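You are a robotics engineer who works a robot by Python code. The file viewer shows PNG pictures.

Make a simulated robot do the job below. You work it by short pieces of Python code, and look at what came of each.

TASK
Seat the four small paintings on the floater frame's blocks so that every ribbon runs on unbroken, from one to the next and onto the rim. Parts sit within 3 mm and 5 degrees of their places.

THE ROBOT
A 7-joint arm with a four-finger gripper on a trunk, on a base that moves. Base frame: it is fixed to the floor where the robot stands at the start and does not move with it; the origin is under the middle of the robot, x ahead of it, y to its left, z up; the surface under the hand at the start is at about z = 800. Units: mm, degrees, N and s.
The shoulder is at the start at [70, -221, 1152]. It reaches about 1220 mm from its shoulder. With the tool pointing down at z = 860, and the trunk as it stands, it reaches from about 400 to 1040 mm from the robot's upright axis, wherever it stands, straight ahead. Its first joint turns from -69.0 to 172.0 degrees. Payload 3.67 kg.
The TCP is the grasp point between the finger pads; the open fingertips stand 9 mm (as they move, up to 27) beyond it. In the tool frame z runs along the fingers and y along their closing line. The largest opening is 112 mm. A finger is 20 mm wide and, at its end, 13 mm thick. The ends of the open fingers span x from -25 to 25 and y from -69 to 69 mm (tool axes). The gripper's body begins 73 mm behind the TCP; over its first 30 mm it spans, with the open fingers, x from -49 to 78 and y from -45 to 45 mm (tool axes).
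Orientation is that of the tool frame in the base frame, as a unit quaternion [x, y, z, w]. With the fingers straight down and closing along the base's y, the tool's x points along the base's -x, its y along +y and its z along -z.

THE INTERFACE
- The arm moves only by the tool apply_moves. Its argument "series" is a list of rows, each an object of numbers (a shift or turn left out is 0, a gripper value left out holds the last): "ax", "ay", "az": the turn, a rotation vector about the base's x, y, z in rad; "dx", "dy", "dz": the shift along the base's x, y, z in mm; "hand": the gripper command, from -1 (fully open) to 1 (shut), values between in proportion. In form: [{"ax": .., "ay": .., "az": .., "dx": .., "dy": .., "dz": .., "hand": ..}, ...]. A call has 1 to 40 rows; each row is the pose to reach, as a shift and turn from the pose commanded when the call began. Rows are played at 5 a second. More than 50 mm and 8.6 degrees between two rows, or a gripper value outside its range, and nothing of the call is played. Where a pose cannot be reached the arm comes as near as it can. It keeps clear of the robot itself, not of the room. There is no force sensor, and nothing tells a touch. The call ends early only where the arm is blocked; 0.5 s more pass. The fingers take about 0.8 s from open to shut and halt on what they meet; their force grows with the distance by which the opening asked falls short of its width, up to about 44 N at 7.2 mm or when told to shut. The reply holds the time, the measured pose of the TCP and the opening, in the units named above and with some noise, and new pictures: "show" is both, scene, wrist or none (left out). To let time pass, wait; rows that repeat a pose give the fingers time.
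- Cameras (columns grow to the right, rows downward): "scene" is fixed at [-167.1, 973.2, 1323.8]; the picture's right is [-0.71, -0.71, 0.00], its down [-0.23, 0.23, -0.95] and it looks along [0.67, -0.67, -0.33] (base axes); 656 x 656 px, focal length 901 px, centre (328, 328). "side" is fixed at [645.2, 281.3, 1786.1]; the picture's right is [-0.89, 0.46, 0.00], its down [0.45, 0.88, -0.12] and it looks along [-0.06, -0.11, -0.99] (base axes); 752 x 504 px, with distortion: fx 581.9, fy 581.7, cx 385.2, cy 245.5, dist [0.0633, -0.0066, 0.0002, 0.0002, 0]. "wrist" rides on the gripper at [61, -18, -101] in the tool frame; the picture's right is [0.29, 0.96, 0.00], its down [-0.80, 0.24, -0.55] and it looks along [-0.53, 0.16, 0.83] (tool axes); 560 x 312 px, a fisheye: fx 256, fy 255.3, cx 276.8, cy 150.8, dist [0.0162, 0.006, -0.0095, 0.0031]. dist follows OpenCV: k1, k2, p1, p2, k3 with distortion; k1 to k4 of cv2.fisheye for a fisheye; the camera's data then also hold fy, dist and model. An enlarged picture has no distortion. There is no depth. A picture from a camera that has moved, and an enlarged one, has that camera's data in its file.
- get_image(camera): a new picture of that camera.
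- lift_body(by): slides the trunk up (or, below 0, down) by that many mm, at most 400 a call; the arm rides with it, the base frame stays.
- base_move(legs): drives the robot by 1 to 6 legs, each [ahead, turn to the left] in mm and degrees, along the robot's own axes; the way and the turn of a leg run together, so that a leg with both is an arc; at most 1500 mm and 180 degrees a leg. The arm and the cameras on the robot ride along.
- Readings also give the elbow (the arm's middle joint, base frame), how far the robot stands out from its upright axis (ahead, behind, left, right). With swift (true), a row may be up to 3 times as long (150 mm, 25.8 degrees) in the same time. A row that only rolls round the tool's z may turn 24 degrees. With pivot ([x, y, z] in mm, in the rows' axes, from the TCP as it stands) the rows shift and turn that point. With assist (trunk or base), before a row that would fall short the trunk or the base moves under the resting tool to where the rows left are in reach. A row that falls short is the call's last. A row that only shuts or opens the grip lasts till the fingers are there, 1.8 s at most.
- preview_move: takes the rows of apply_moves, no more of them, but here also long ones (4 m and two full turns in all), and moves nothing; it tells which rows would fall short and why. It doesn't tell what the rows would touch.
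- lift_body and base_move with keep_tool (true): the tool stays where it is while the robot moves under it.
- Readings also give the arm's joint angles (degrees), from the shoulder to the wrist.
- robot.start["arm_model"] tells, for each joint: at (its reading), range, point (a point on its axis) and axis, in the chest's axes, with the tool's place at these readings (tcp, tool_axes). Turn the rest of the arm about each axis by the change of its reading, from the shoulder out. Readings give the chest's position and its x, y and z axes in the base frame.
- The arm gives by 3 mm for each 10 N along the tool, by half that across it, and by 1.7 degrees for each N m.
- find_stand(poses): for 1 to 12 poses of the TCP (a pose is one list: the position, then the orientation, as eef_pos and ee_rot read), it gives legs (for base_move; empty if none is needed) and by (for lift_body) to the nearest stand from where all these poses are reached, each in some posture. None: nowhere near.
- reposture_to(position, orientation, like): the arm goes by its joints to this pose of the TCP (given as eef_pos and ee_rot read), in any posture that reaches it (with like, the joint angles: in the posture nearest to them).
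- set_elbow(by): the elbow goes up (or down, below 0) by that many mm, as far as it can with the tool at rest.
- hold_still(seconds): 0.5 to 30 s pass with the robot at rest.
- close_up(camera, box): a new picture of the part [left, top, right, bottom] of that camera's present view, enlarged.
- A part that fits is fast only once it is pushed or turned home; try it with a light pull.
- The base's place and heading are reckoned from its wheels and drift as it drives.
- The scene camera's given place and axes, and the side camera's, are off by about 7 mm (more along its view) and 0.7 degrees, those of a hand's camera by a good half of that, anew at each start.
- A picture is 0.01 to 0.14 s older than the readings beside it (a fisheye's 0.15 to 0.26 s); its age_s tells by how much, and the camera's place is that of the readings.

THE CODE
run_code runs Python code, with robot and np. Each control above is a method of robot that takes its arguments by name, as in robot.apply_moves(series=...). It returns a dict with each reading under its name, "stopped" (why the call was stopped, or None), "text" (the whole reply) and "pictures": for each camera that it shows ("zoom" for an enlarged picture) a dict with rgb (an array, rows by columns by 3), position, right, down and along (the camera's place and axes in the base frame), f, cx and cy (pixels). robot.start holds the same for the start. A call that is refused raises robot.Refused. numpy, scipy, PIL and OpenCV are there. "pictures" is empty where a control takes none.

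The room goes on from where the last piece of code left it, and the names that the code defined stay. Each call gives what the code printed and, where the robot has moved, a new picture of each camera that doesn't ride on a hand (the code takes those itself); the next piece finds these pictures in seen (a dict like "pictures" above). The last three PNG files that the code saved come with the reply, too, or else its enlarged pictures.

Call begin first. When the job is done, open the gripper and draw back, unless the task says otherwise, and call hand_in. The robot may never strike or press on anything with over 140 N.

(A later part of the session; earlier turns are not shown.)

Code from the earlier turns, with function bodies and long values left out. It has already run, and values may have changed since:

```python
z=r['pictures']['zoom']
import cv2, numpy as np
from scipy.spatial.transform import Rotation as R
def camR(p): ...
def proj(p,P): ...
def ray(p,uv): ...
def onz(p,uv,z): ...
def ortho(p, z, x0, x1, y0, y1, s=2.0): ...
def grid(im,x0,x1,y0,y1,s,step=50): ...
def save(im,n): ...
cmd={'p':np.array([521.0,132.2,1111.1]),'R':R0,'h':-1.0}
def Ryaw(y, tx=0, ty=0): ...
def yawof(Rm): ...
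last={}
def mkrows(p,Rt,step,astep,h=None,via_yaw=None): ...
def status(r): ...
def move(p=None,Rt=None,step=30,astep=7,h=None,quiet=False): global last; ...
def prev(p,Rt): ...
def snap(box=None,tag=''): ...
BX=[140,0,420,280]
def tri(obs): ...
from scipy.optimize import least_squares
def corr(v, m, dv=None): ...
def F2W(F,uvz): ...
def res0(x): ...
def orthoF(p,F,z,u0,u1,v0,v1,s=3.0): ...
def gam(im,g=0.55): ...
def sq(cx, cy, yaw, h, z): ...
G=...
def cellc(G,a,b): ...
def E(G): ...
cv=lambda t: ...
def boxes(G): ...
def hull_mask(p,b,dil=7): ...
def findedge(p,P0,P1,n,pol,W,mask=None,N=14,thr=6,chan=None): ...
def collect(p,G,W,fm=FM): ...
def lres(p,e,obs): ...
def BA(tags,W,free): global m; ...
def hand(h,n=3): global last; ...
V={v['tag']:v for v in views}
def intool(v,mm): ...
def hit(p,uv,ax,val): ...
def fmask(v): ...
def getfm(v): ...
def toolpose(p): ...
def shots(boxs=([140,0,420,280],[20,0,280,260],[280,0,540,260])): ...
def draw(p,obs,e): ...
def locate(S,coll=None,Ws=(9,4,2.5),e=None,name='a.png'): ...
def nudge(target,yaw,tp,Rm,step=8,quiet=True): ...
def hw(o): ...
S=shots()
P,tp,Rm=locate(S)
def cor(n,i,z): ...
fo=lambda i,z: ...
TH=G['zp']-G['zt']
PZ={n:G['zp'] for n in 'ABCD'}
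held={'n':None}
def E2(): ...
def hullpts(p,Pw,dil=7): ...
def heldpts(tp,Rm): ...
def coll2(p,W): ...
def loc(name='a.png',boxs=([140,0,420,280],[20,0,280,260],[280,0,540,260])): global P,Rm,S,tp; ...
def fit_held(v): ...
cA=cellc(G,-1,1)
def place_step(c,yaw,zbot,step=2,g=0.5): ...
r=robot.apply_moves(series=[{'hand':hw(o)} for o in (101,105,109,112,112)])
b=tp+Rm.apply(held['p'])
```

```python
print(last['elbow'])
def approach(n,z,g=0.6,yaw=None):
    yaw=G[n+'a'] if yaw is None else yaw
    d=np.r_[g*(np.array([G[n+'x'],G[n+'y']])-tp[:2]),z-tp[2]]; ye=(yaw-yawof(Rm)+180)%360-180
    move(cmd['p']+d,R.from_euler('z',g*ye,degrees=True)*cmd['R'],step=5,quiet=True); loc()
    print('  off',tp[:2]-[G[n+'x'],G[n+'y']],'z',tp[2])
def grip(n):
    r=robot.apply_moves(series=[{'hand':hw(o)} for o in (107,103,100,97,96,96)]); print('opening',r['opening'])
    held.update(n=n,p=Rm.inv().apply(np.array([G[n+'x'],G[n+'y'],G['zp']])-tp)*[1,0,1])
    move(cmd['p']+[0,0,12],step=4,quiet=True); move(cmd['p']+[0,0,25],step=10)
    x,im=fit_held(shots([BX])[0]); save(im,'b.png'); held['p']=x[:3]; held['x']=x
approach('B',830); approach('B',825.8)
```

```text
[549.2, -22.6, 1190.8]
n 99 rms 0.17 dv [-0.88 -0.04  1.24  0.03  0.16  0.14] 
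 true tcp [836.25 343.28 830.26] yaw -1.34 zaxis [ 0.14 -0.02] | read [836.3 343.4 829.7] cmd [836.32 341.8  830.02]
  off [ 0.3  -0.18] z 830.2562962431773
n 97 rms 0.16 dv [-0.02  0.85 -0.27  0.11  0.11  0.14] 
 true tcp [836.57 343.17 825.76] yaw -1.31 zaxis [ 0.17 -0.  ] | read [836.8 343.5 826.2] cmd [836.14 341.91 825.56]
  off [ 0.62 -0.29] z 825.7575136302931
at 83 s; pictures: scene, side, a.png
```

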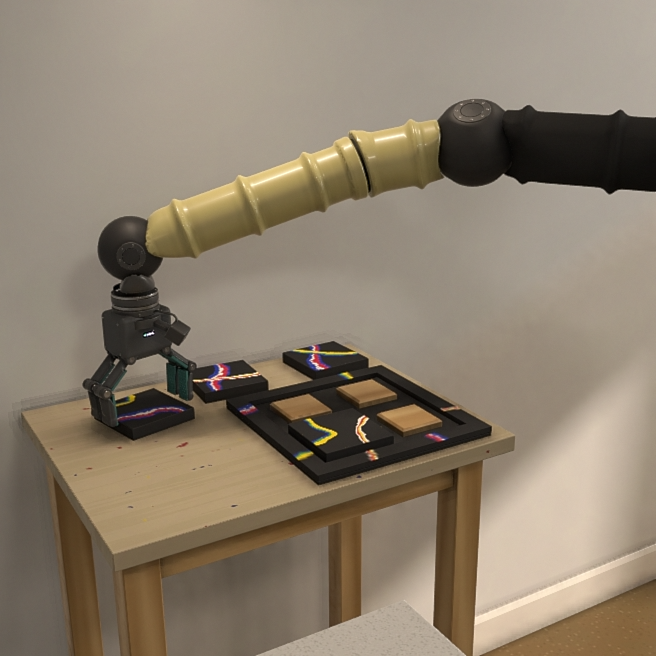

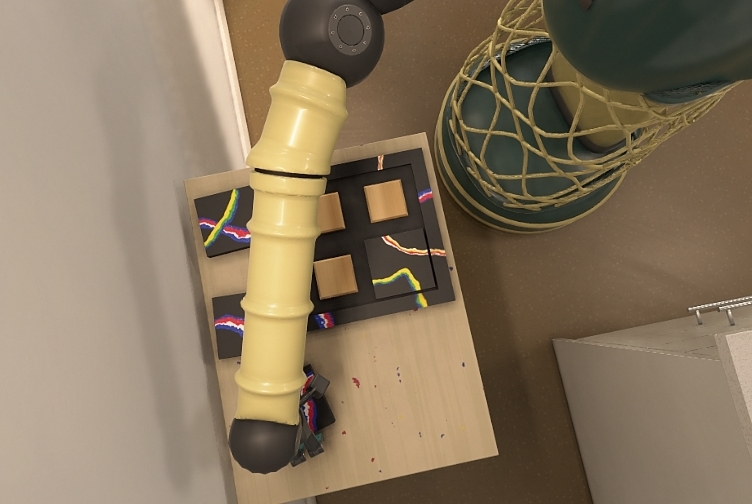

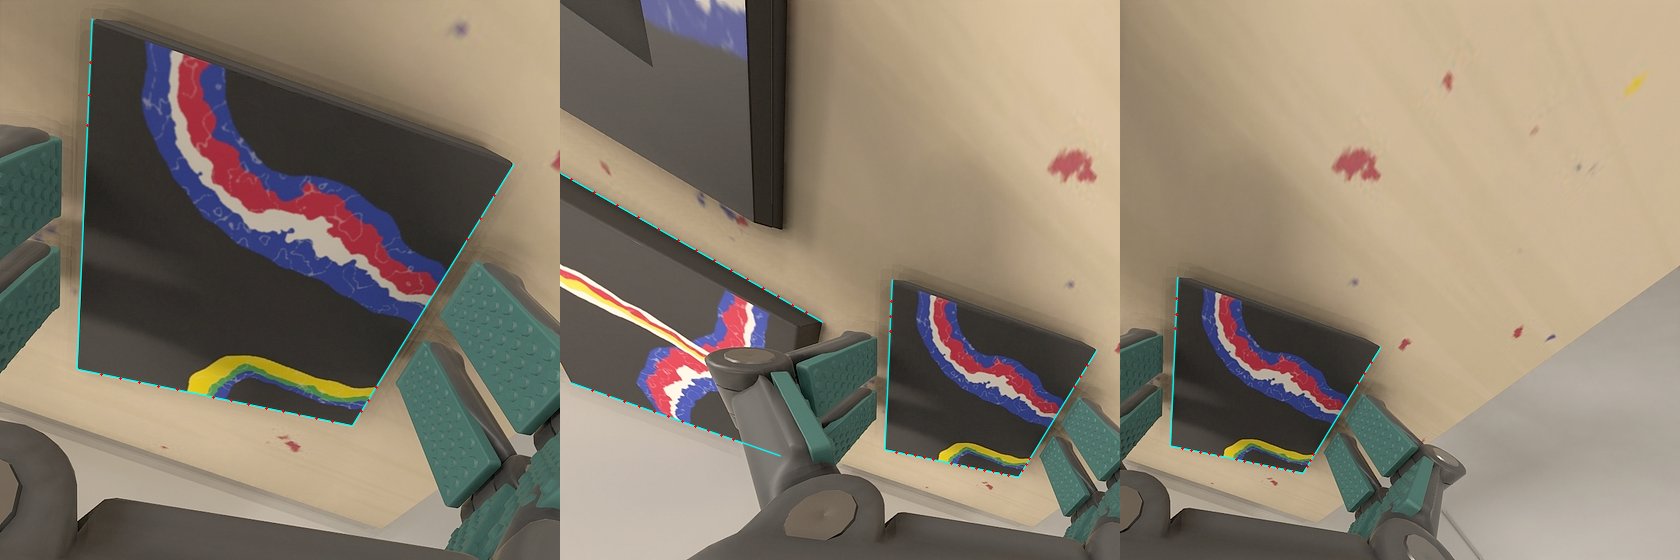

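```python
grip('B')
save(gam(robot.close_up(camera='scene',box=[85,335,205,445])['pictures']['zoom']['rgb']),'c.png')
cB=cellc(G,1,-1); print(cB); prev([cB[0],cB[1],880],Ryaw(G['fa']))
```

```text
opening 101.9
t 87.1 pos [837.5, 343.8, 863.0] err [1.36 1.89 0.44] yaw -1.5 rerr [-0.23 -0.23 -0.31] open 101.9 j [97.8, -18.3, 60.3, 44.4, -61.1, -73.9, 57.9] stop None
held [ 1.29  0.14  7.34 -0.01 -0.    0.02] rms 0.15355554078607025 [30, 17, 28, 17]
[653.41  77.02]
every row is in reach
at 88 s; pictures: scene, side, b.png, c.png
```

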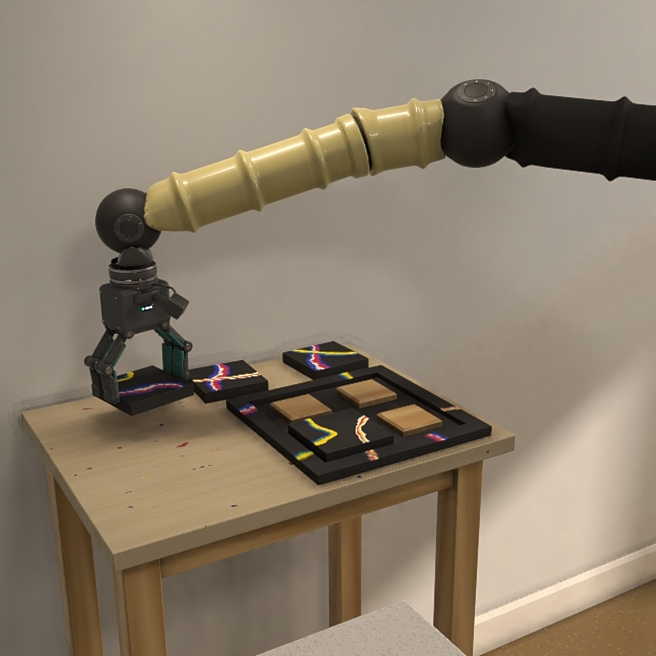

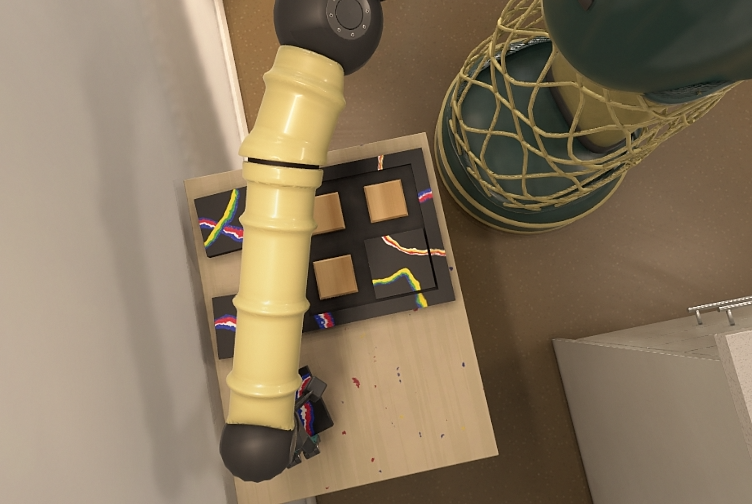

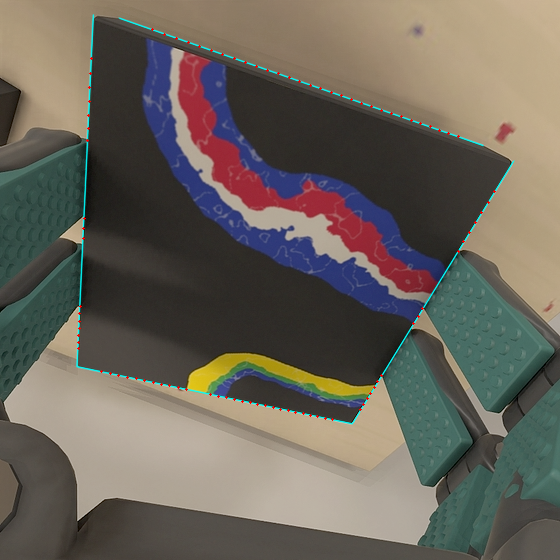

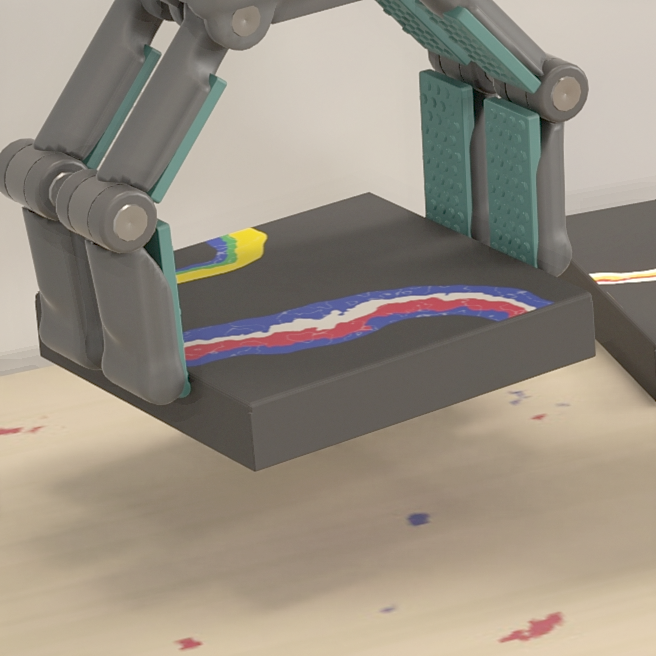

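```python
def over(c,yaw,z): return np.r_[c,z]-Ryaw(yaw).apply(held['p'])*[1,1,0]+[0,-1.3,0]
move([cmd['p'][0],cmd['p'][1],885],step=12,quiet=True)
move(over(cB,G['fa'],885),Ryaw(G['fa']),step=20); print(last['elbow'])
move(over(cB,G['fa'],856),step=10); loc()
place_step(cB,G['fa'],824,step=4); place_step(cB,G['fa'],820.5)
```

```text
t 92.1 pos [654.7, 75.9, 886.8] err [0.08 0.66 1.8 ] yaw -15.1 rerr [-0.04 -0.34 -0.08] open 101.9 j [117.4, 13.1, 52.6, 106.8, -69.2, -55.3, 93.3] stop None
[536.2, -309.5, 1368.9]
t 93.1 pos [652.9, 76.2, 854.3] err [-1.72  0.96 -1.7 ] yaw -15.1 rerr [-0.04 -0.34 -0.08] open 101.9 j [115.4, 12.2, 51.2, 106.3, -71.2, -53.6, 94.3] stop None
n 218 rms 0.12 dv [-1.11 -0.13 -0.03  0.03  0.06  0.  ] 
 true tcp [654.4   75.33 855.05] yaw -15.12 zaxis [ 0.29 -0.03] | read [653.   76.2 854.3] cmd [654.62  75.24 856.  ]
n 201 rms 0.12 dv [-0.93  0.79  0.42 -0.05  0.01  0.04] 
 true tcp [654.12  75.6  849.35] yaw -15.09 zaxis [ 0.25 -0.01] | read [653.4  76.2 850. ] cmd [654.67  75.86 849.51]
  painting bottom centre off by [-0.39 -0.94] z 824.8 yaw err -0.11 open 101.9
n 203 rms 0.10 dv [ 0.42  0.56  0.07 -0.03  0.1  -0.01] 
 true tcp [654.53  76.55 845.31] yaw -15.08 zaxis [ 0.26 -0.  ] | read [654.5  78.  846.2] cmd [654.87  76.33 845.23]
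  painting bottom centre off by [0.02 0.01] z 820.7 yaw err -0.10 open 101.9
at 96 s; pictures: scene, side, a.png
```

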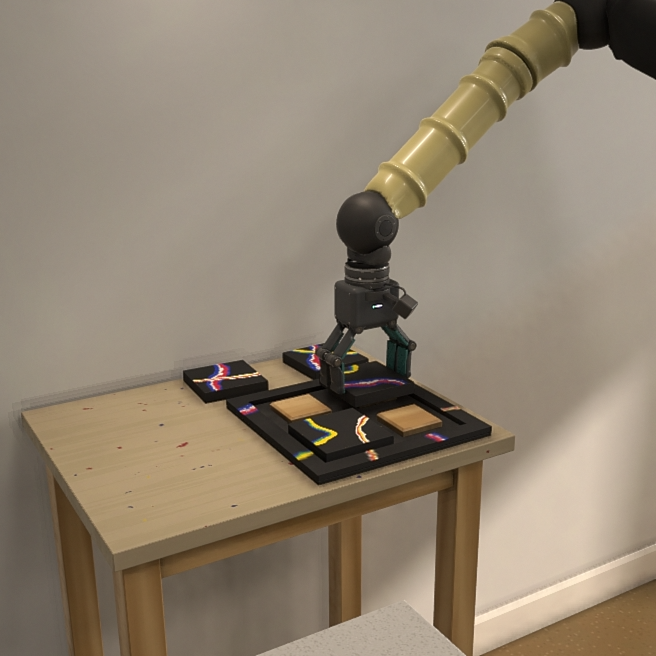

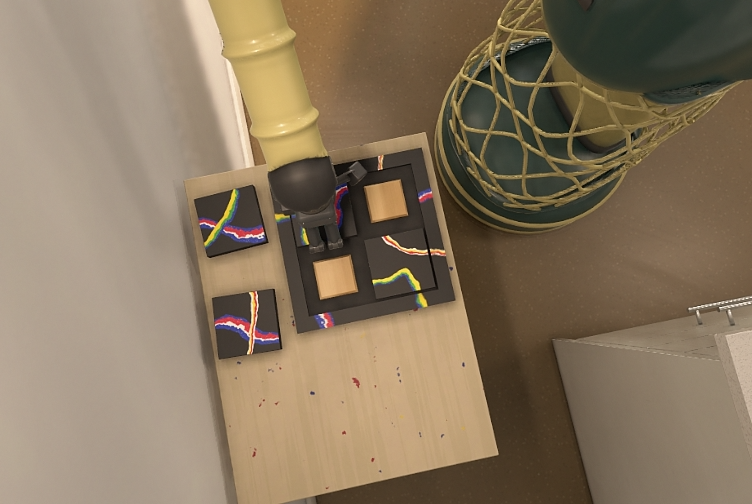

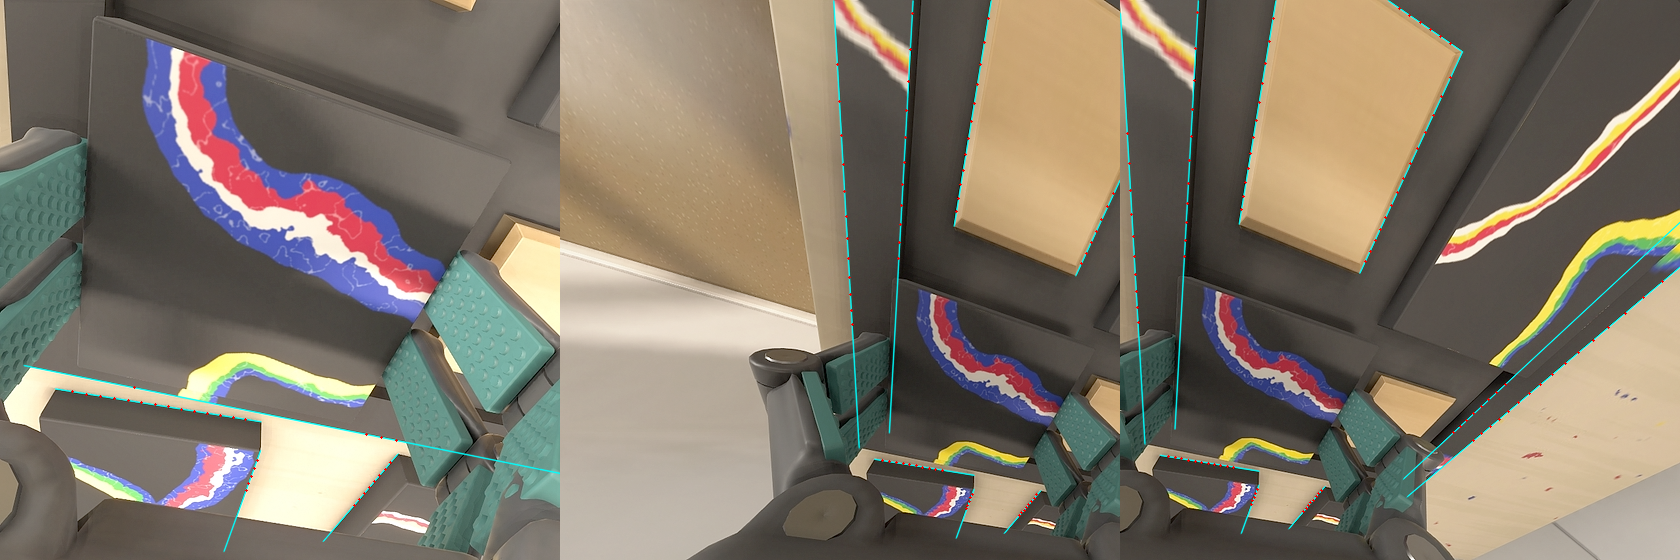

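```python
place_step(cB,G['fa'],815); place_step(cB,G['fa'],810.5); place_step(cB,G['fa'],807.7)
save(gam(robot.close_up(camera='scene',box=[305,325,425,435])['pictures']['zoom']['rgb']),'b.png')
```

```text
n 211 rms 0.11 dv [-1.49 -0.45  0.03 -0.03 -0.01  0.02] 
 true tcp [655.12  76.97 840.23] yaw -14.62 zaxis [0.21 0.01] | read [654.9  77.3 840.6] cmd [654.86  76.32 839.48]
  painting bottom centre off by [0.58 0.42] z 815.7 yaw err 0.36 open 101.9
n 205 rms 0.11 dv [-0.29 -1.1   1.53  0.05  0.06 -0.11] 
 true tcp [654.92  76.14 834.24] yaw -15.09 zaxis [0.22 0.  ] | read [655.3  77.2 833.5] cmd [654.57  76.11 834.31]
  painting bottom centre off by [ 0.4 -0.4] z 809.7 yaw err -0.10 open 101.9
n 195 rms 0.11 dv [-0.76 -0.99  0.27 -0.04  0.04 -0.01] 
 true tcp [654.48  76.58 832.39] yaw -15.13 zaxis [ 0.26 -0.07] | read [654.9  76.3 832.9] cmd [654.37  76.31 832.33]
  painting bottom centre off by [-0.03  0.01] z 807.8 yaw err -0.14 open 101.9
at 100 s; pictures: scene, side, a.png, b.png
```

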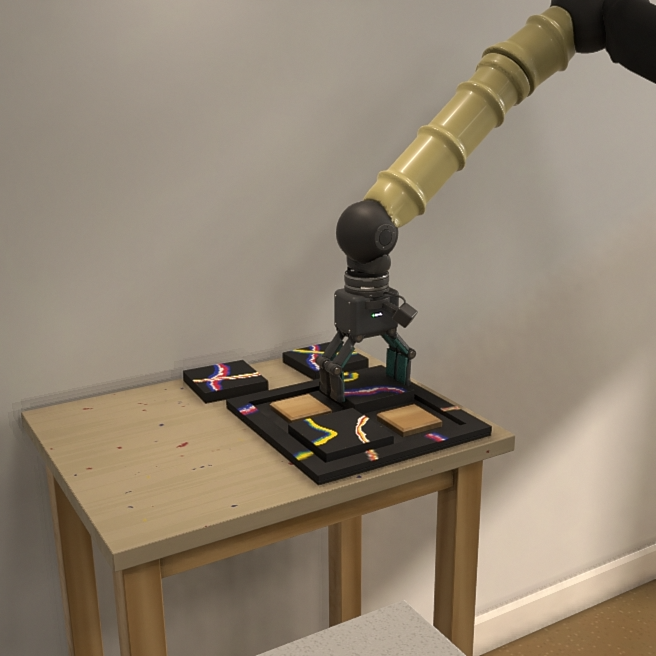

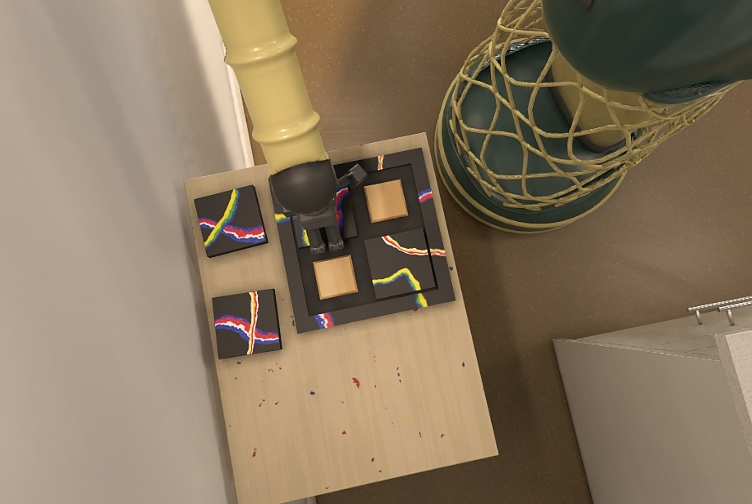

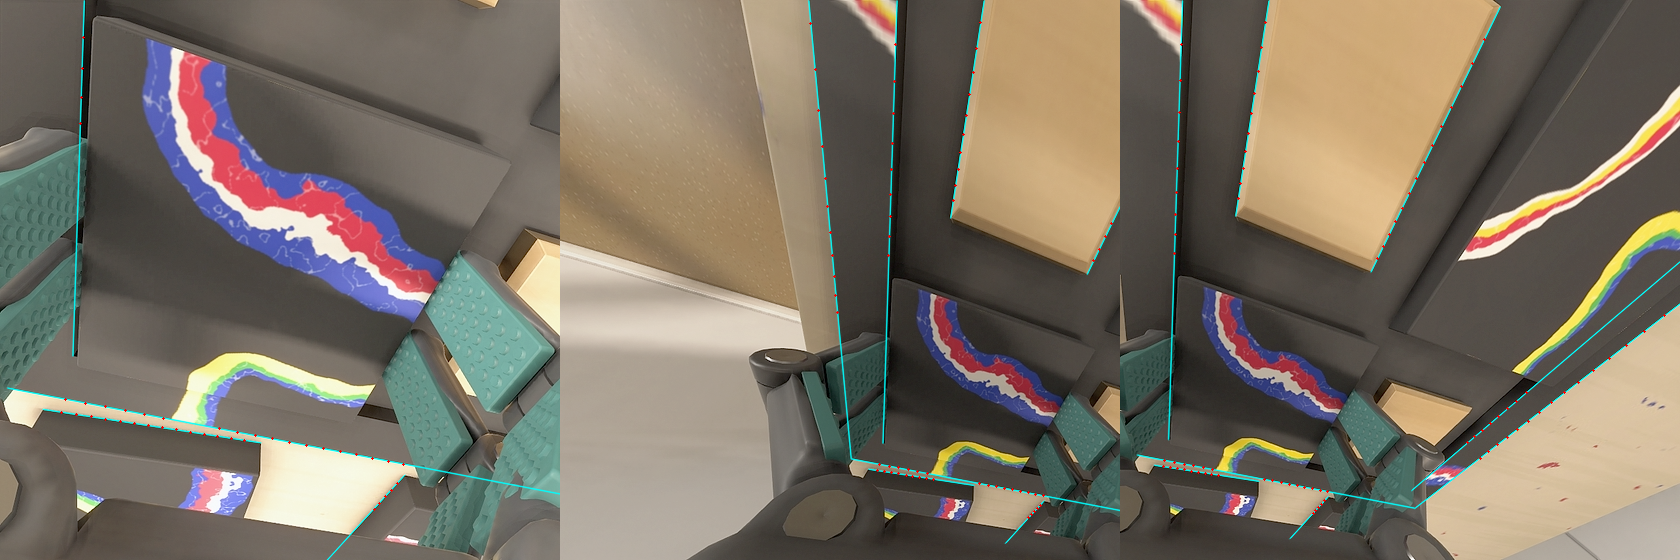

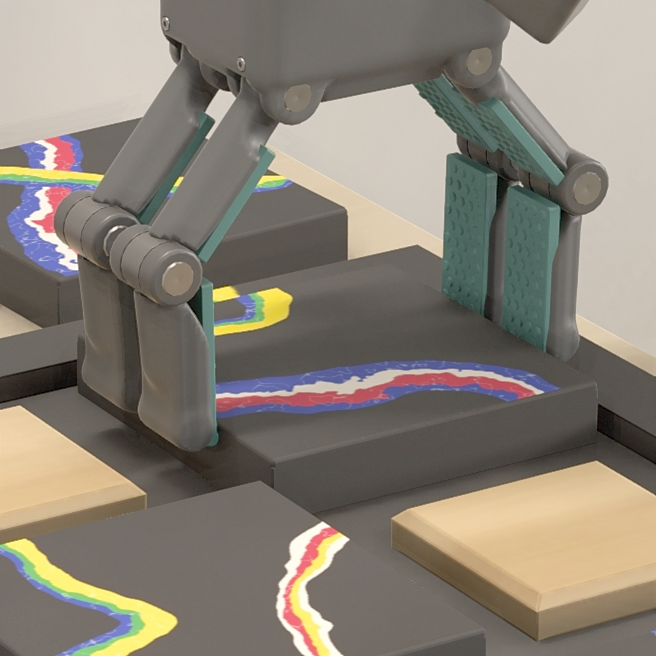

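```python
def release():
    n=held['n']
    r=robot.apply_moves(series=[{'hand':hw(o)} for o in (101,105,109,112,112)]); print(r['opening'])
    b=tp+Rm.apply(held['p']); G[n+'x'],G[n+'y'],G[n+'a']=b[0],b[1],yawof(Rm); PZ[n]=G['zf']+TH; held['n']=None
release()
move(cmd['p']+[0,0,20],step=5,quiet=True); move(cmd['p']+[0,0,50],step=20)
r=robot.set_elbow(by=130); status(r); print(r['elbow'])
prev([G['Dx'],G['Dy'],890],Ryaw(G['Da']))
cD=cellc(G,1,1); prev([cD[0],cD[1],850],Ryaw(G['fa']-90))
```

```text
111.7
t 104.2 pos [654.6, 78.1, 902.1] err [ 0.23  1.79 -0.23] yaw -15.1 rerr [ 0.1  -0.13 -0.12] open 111.7 j [118.3, 13.4, 53.7, 106.7, -68.0, -56.7, 92.8] stop None
t 106.0 pos [652.8, 78.2, 901.3] err [-1.57  1.89 -1.03] yaw -15.2 rerr [ 0.1  -0.13 -0.24] open 111.7 j [136.2, -7.3, 29.4, 106.7, -27.8, -34.2, 65.2] stop None
[447.1, -140.7, 1502.0]
every row is in reach
every row is in reach
at 106 s; pictures: scene, side
```

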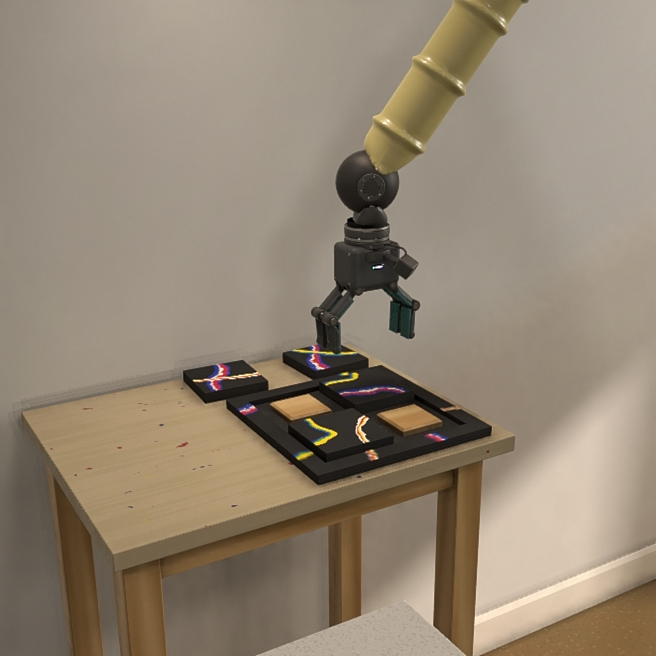

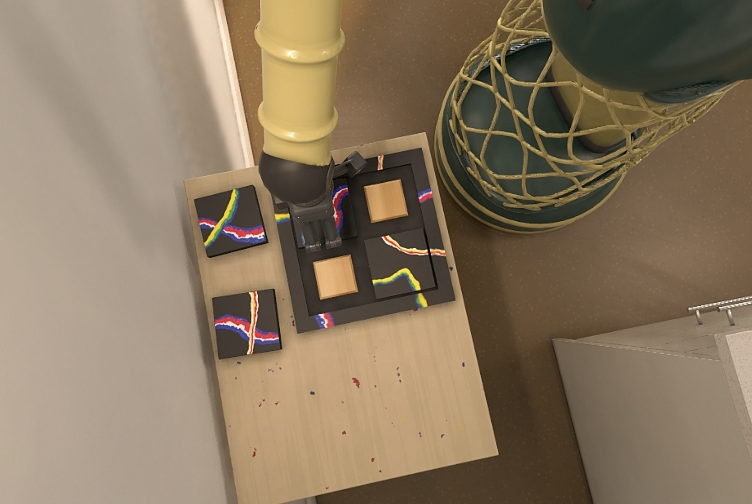

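```python
def W2F(X):
    d=np.asarray(X)[...,:2]-[G['fx'],G['fy']]; a=np.radians(G['fa']); return np.stack([d[...,0]*np.cos(a)+d[...,1]*np.sin(a),-d[...,0]*np.sin(a)+d[...,1]*np.cos(a)],-1)
wl=W2F(onz(P[1],[[2,240],[250,311]],0)); print('baseboard foot (frame coords)',wl,'D',W2F([G['Dx'],G['Dy']]),'C',W2F([G['Cx'],G['Cy']]))
assert wl[:,0].min()-W2F([G['Cx'],G['Cy']])[0]>65
move([G['Dx'],G['Dy']-1.5,900],Ryaw(G['Da']),step=15); print(last['elbow'])
move([G['Dx'],G['Dy']-1.5,845],step=12)
loc(); approach('D',830); approach('D',825.9)
```

```text
baseboard foot (frame coords) [[  285.   -1515.02]
 [  275.59  -718.09]] D [210.16 -75.08] C [214.3  101.05]
Traceback (most recent call last):
  File "code28", line 5, in <module>
    assert wl[:,0].min()-W2F([G['Cx'],G['Cy']])[0]>65
           ^^^^^^^^^^^^^^^^^^^^^^^^^^^^^^^^^^^^^^^^^^
AssertionError
at 106 s; pictures: none, as the robot has not moved
```

```python
print('table far edge',W2F(onz(cv('D1'),[[114,303],[395,366]],G['zt'])),W2F(onz(cv('B1'),[[100,348],[387,406]],G['zt'])))
zS=robot.close_up(camera='side',box=[170,130,510,470])['pictures']['zoom']
L=[(cor('C',0,G['zp']),(186,248)),(cor('C',1,G['zp']),(196,339)),(cor('D',0,G['zp']),(160,103)),(cor('D',1,G['zp']),(179,186)),(fo(0,G['zr']),(268,72)),(fo(1,G['zr']),(311,301)),(fo(2,G['zr']),(544,253))]
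s=least_squares(lambda x:np.r_[np.concatenate([proj(corr(z,x),X)-uv for X,uv in L]),x/[10,10,30,.8,.8,.8]],np.zeros(6)); msd=s.x; print(msd,np.std(s.fun))
zb=robot.close_up(camera='side',box=[180,0,320,200])['pictures']['zoom']
save(zb['rgb'],'a.png')
save(cv2.resize(V['D1']['rgb'][:200,:200],None,fx=4,fy=4,interpolation=cv2.INTER_CUBIC),'b.png')
```

```text
table far edge [[ 278.88 -162.8 ]
 [ 277.32   59.85]] [[281.6  148.53]
 [278.26 393.89]]
[  1.87  -1.94 -20.62   0.14   0.36  -0.56] 0.5323483924744575
at 106 s; pictures: a.png, b.png
```

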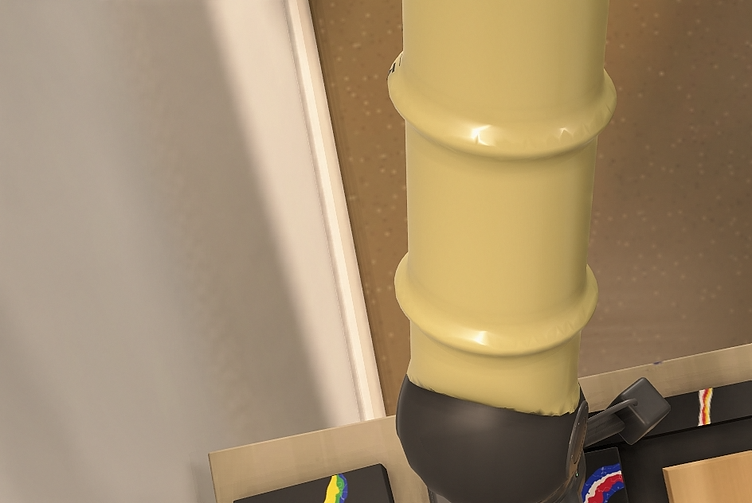

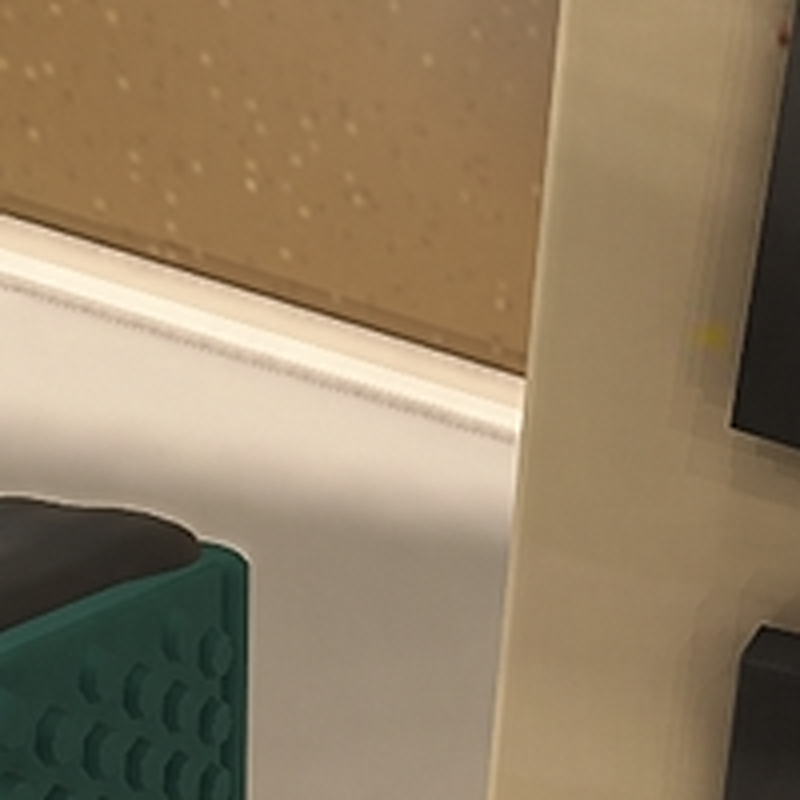

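```python
pz=corr(zb,msd)
print('foot',W2F(onz(cv('D1'),[[0,53],[131,94.5]],0)),W2F(onz(pz,[[307,0],[386,415]],0)))
for zz_ in (60,90,120,150):
    print(zz_,W2F(onz(cv('D1'),[[0,72],[128,109]],zz_))[:,0],W2F(onz(pz,[[285,0],[360,420]],zz_))[:,0])
```

```text
foot [[ 287.16 -656.6 ]
 [ 287.76 -374.1 ]] [[ 289.97 -975.25]
 [ 286.47 -412.42]]
60 [312.24 307.46] [307.01 308.47]
90 [305.61 300.98] [301.61 303.04]
120 [298.99 294.5 ] [296.22 297.62]
150 [292.36 288.02] [290.82 292.19]
at 106 s; pictures: none, as the robot has not moved
```

```python
move([G['Dx'],G['Dy']-1.5,900],Ryaw(G['Da']),step=15); print(last['elbow'],W2F(last['elbow']))
move([G['Dx'],G['Dy']-1.5,845],step=12)
loc(); approach('D',830); approach('D',825.9)
```

```text
t 108.7 pos [799.3, 17.0, 899.6] err [ 1.25  0.91 -0.4 ] yaw -11.9 rerr [-0.22  0.14  0.08] open 111.7 j [126.6, -0.5, 27.0, 88.5, -30.3, -45.7, 51.5] stop None
[507.5, -198.2, 1436.6] [ -14.74 -358.65]
t 110.2 pos [798.9, 17.6, 846.6] err [0.85 1.51 1.6 ] yaw -12.0 rerr [-0.22  0.14 -0.04] open 111.7 j [122.9, -2.2, 25.0, 87.8, -30.6, -41.7, 51.8] stop None
n 173 rms 0.22 dv [-0.19  0.22  1.16  0.04 -0.12  0.12] 
 true tcp [798.82  16.45 845.39] yaw -12.04 zaxis [-0.12 -0.26] | read [799.   17.9 846.4] cmd [798.05  16.09 845.  ]
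n 188 rms 0.20 dv [-0.02 -0.8  -0.21  0.04  0.01  0.12] 
 true tcp [798.16  17.38 829.5 ] yaw -12.05 zaxis [-0.09 -0.24] | read [797.6  18.1 830.2] cmd [797.6   16.78 829.61]
  off [ 0.1  -0.21] z 829.4958222083433
n 188 rms 0.21 dv [-0.03  0.57  0.53 -0.03 -0.11  0.12] 
 true tcp [797.66  16.52 826.31] yaw -12.05 zaxis [-0.11 -0.24] | read [797.6  18.6 826.8] cmd [797.54  16.91 826.02]
  off [-0.4  -1.07] z 826.3142611171228
at 113 s; pictures: scene, side, a.png
```

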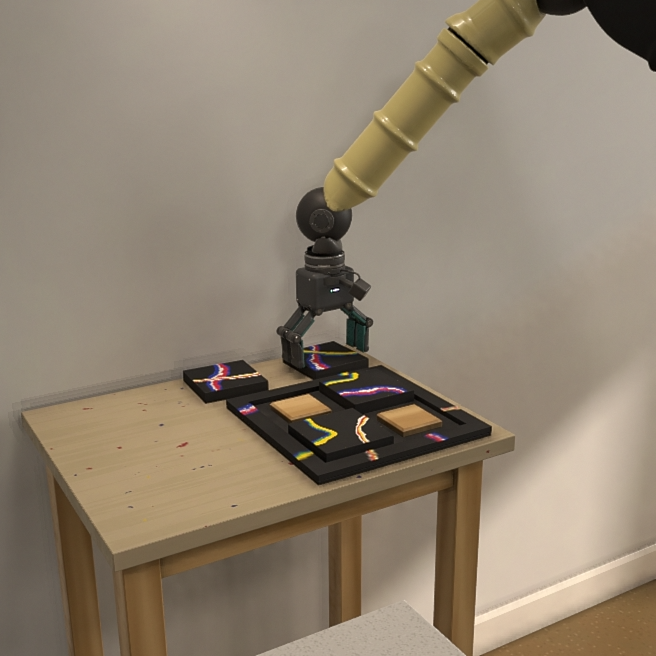

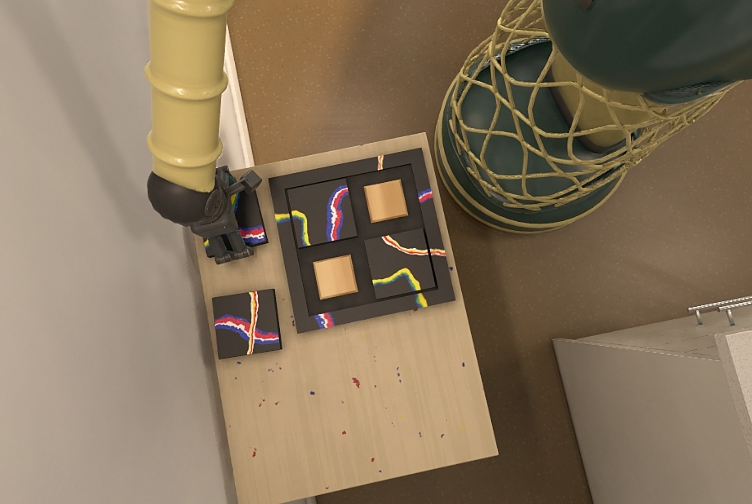

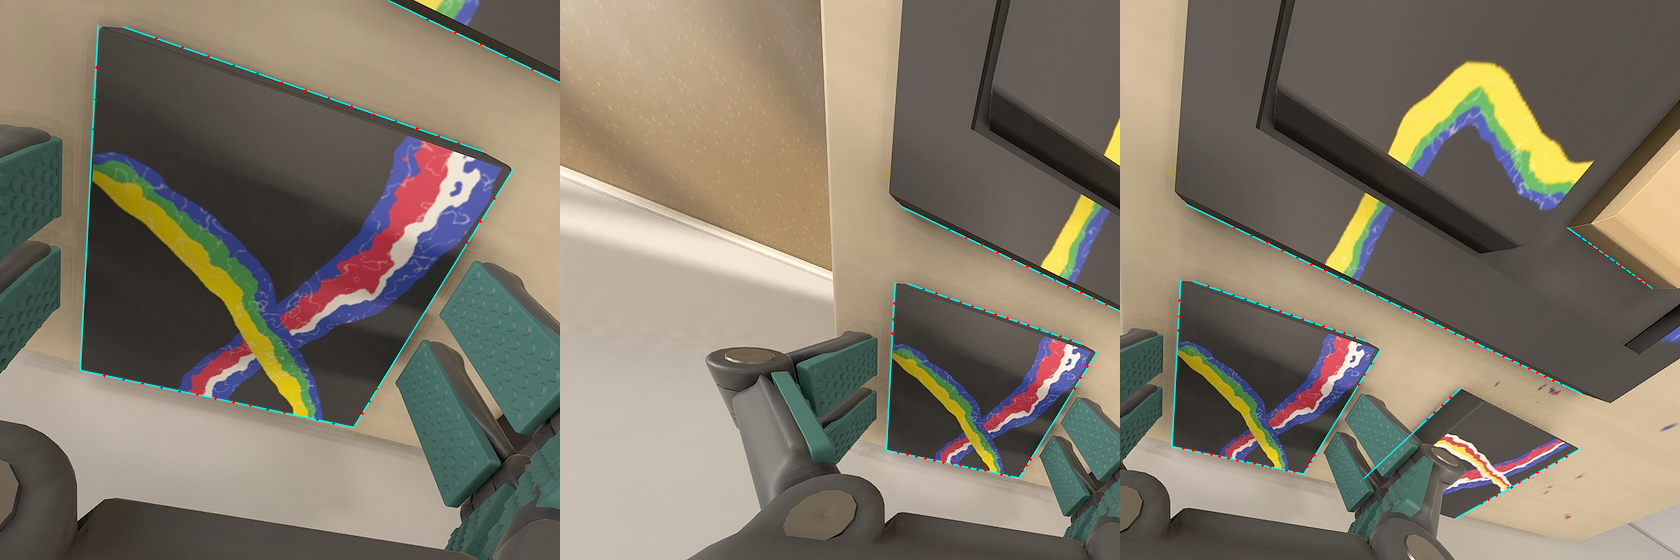

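```python
approach('D',825.8)
grip('D')
save(gam(robot.close_up(camera='scene',box=[265,285,385,395])['pictures']['zoom']['rgb']),'c.png')
```

```text
n 188 rms 0.21 dv [ 0.06  0.58  0.33 -0.03 -0.11  0.12] 
 true tcp [797.75  16.51 826.08] yaw -12.04 zaxis [-0.1  -0.24] | read [797.8  18.4 826.5] cmd [797.77  17.55 825.5 ]
  off [-0.3  -1.08] z 826.0829651173791
opening 102.0
t 118.0 pos [798.7, 18.8, 862.9] err [0.93 1.25 0.4 ] yaw -11.9 rerr [-0.11  0.01  0.01] open 102.0 j [124.3, -1.7, 25.7, 88.3, -30.5, -42.7, 51.8] stop None
held [-0.36  0.09  6.66 -0.12 -0.28  0.01] rms 0.16881813570934337 [30, 16, 26, 16]
at 119 s; pictures: scene, side, a.png, b.png, c.png
```

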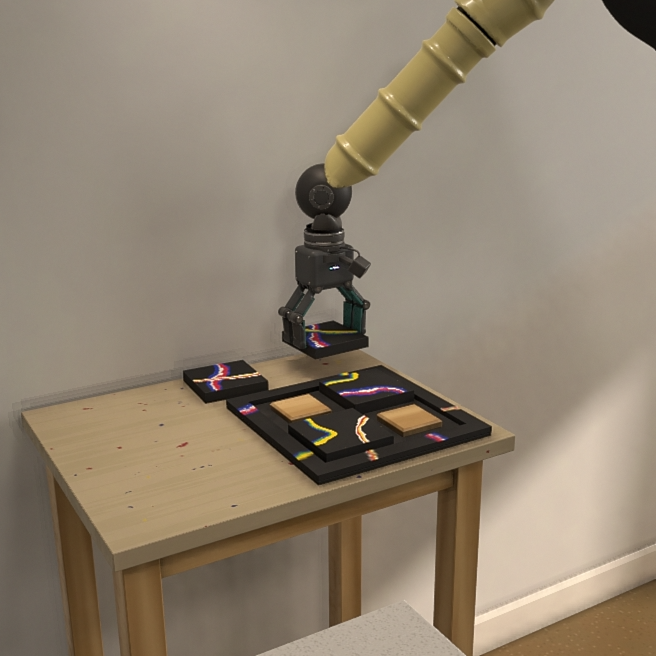

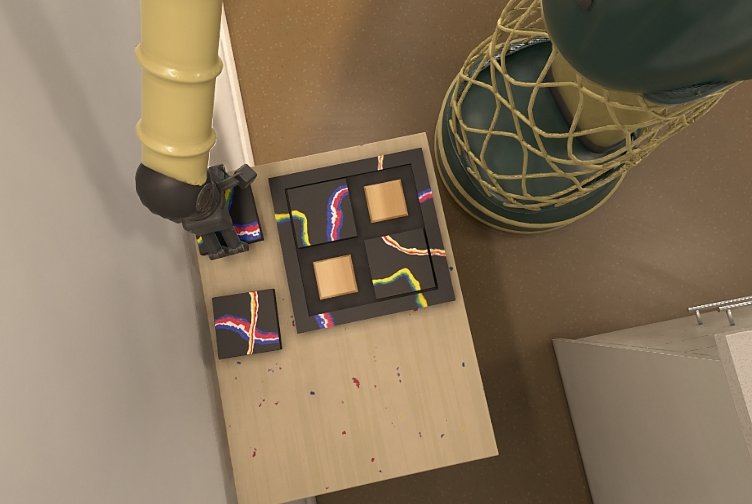

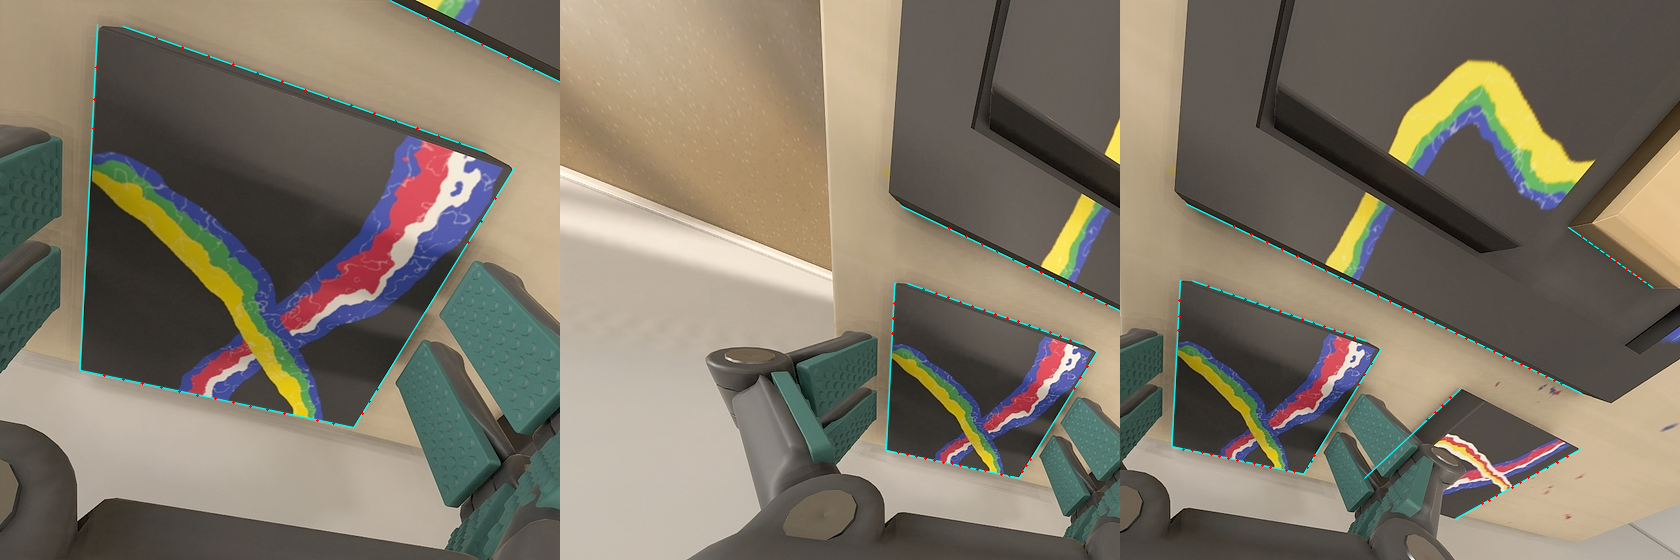

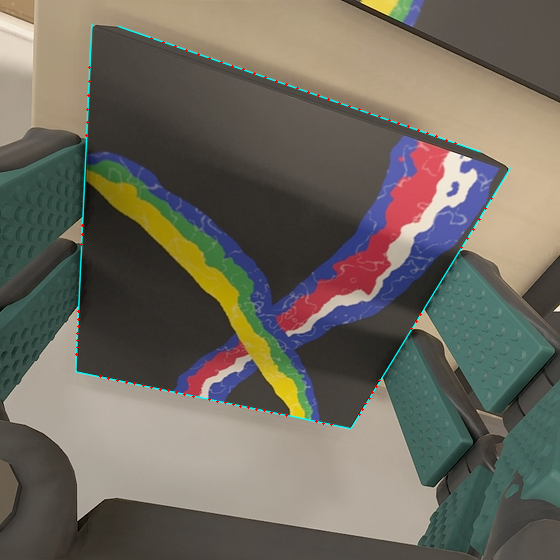

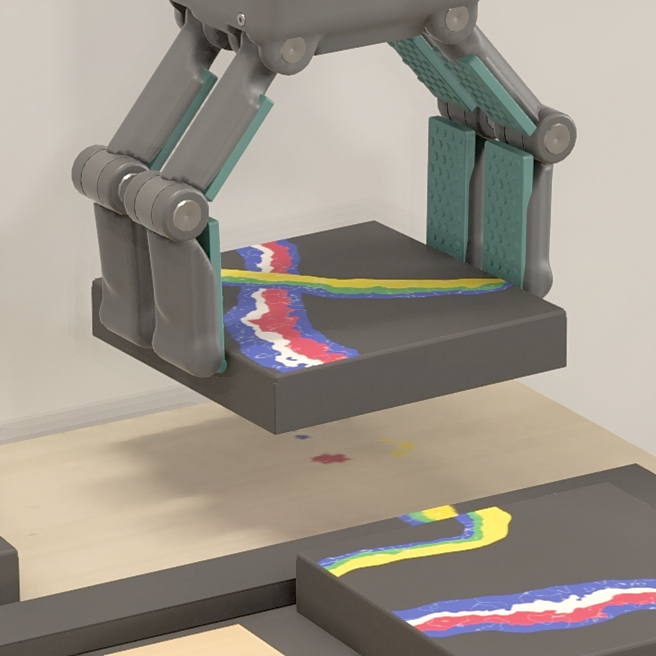

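```python
yD=G['fa']-90
move([cmd['p'][0],cmd['p'][1],885],step=12,quiet=True)
move([700,110,885],step=20,quiet=True)
move(over(cD,yD,885),Ryaw(yD),step=20,astep=6); print(last['elbow'])
move(over(cD,yD,858),step=10); loc()
place_step(cD,yD,828,step=3,g=0.7)
save(gam(robot.close_up(camera='scene',box=[235,345,375,475])['pictures']['zoom']['rgb']),'b.png')
```

```text
t 124.9 pos [681.5, 183.5, 884.8] err [-0.39  1.03 -0.2 ] yaw -104.7 rerr [-0.05  0.25  0.28] open 102.0 j [132.5, -17.2, 30.4, 94.1, -18.4, -38.8, 152.0] stop None
[455.0, -51.8, 1462.2]
t 125.9 pos [680.5, 184.3, 858.9] err [-1.39  1.83  0.9 ] yaw -104.5 rerr [-0.12  0.34  0.44] open 102.0 j [130.6, -18.4, 29.1, 93.8, -18.2, -36.8, 151.8] stop None
n 139 rms 0.21 dv [-0.17  0.76  1.09 -0.   -0.06 -0.03] 
 true tcp [681.12 182.27 858.51] yaw -104.64 zaxis [-0.33 -0.02] | read [680.4 184.1 859.3] cmd [681.89 182.47 858.  ]
n 142 rms 0.20 dv [ 0.06 -0.23  0.61  0.02 -0.05  0.05] 
 true tcp [682.14 182.73 851.8 ] yaw -105.13 zaxis [-0.35  0.03] | read [682.6 184.5 851.2] cmd [682.52 183.53 851.38]
  painting bottom centre off by [ 0.11 -1.03] z 827.9 yaw err -0.15 open 102.0
at 128 s; pictures: scene, side, a.png, b.png
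```

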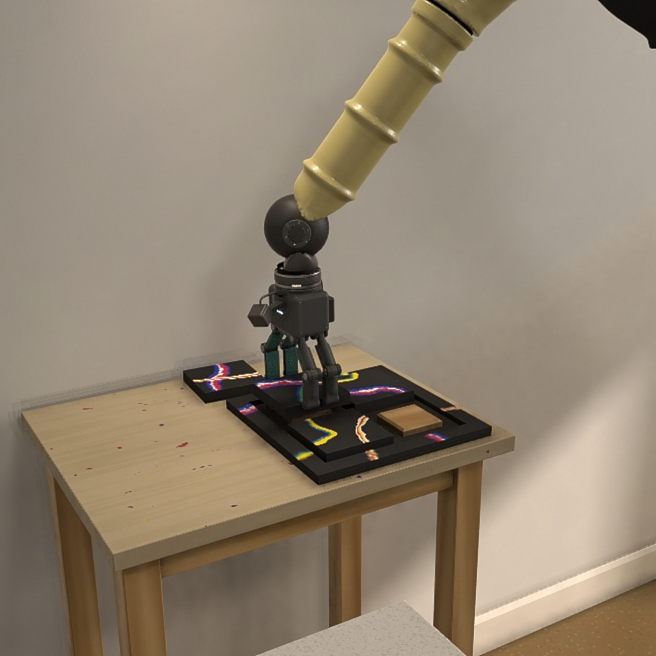

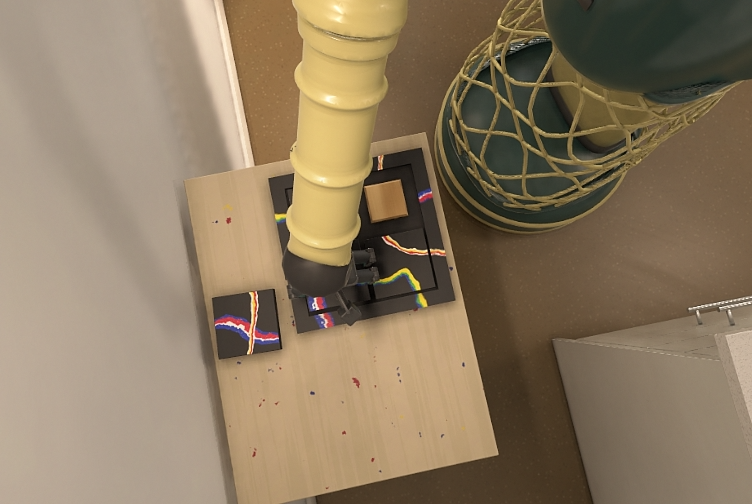

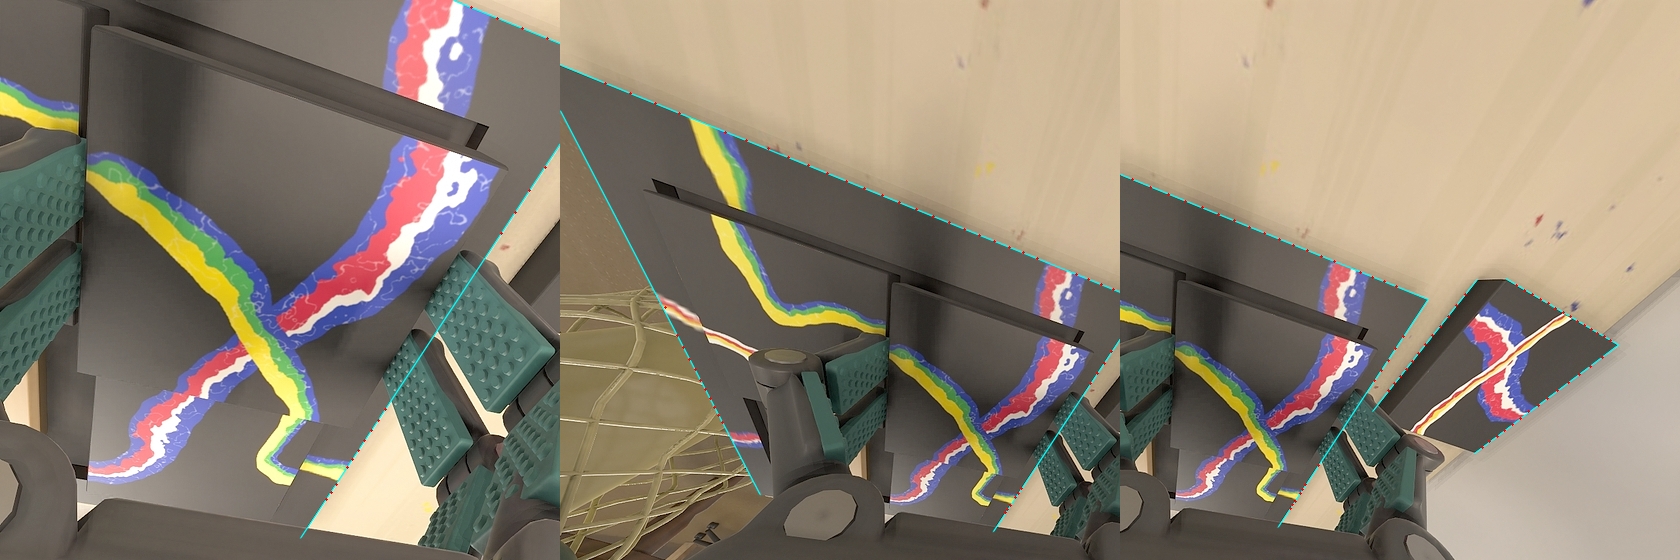

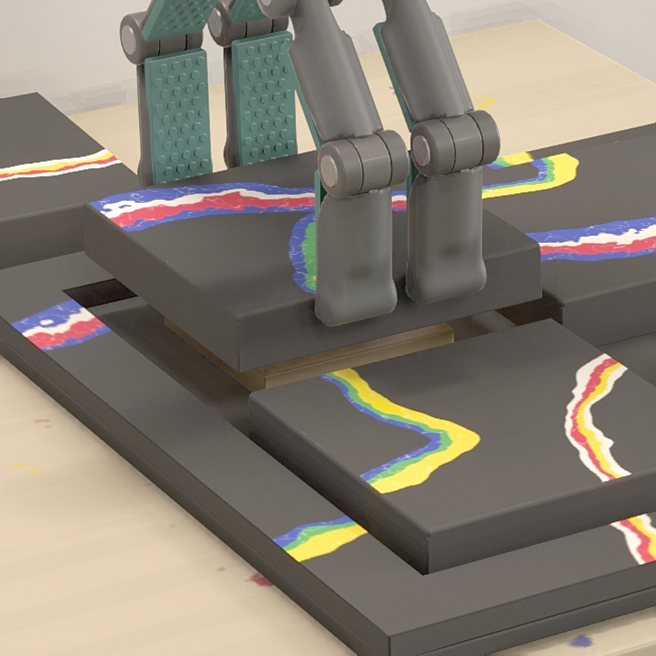

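```python
place_step(cD,yD,822,step=3); place_step(cD,yD,817.5); place_step(cD,yD,814.8,step=1.5)
save(gam(robot.close_up(camera='scene',box=[250,355,360,465])['pictures']['zoom']['rgb']),'b.png')
```

```text
n 140 rms 0.17 dv [ 1.23  0.25  0.78  0.04 -0.01 -0.12] 
 true tcp [682.01 183.35 845.34] yaw -105.13 zaxis [-0.35  0.02] | read [682.4 184.2 846.2] cmd [682.46 184.04 845.46]
  painting bottom centre off by [-0.03 -0.42] z 821.5 yaw err -0.15 open 102.0
n 137 rms 0.21 dv [-1.22  1.27  0.81  0.08 -0.01 -0.07] 
 true tcp [682.16 183.64 841.08] yaw -105.13 zaxis [-0.36  0.03] | read [682.2 185.4 842.2] cmd [682.48 184.25 841.51]
  painting bottom centre off by [ 0.12 -0.12] z 817.2 yaw err -0.15 open 102.0
n 134 rms 0.22 dv [ 0.81  1.37  1.16  0.14 -0.1  -0.09] 
 true tcp [682.44 183.59 838.96] yaw -105.13 zaxis [-0.35  0.02] | read [682.3 184.3 839.1] cmd [682.41 184.32 839.11]
  painting bottom centre off by [ 0.4  -0.17] z 815.1 yaw err -0.15 open 102.0
at 132 s; pictures: scene, side, a.png, b.png
```

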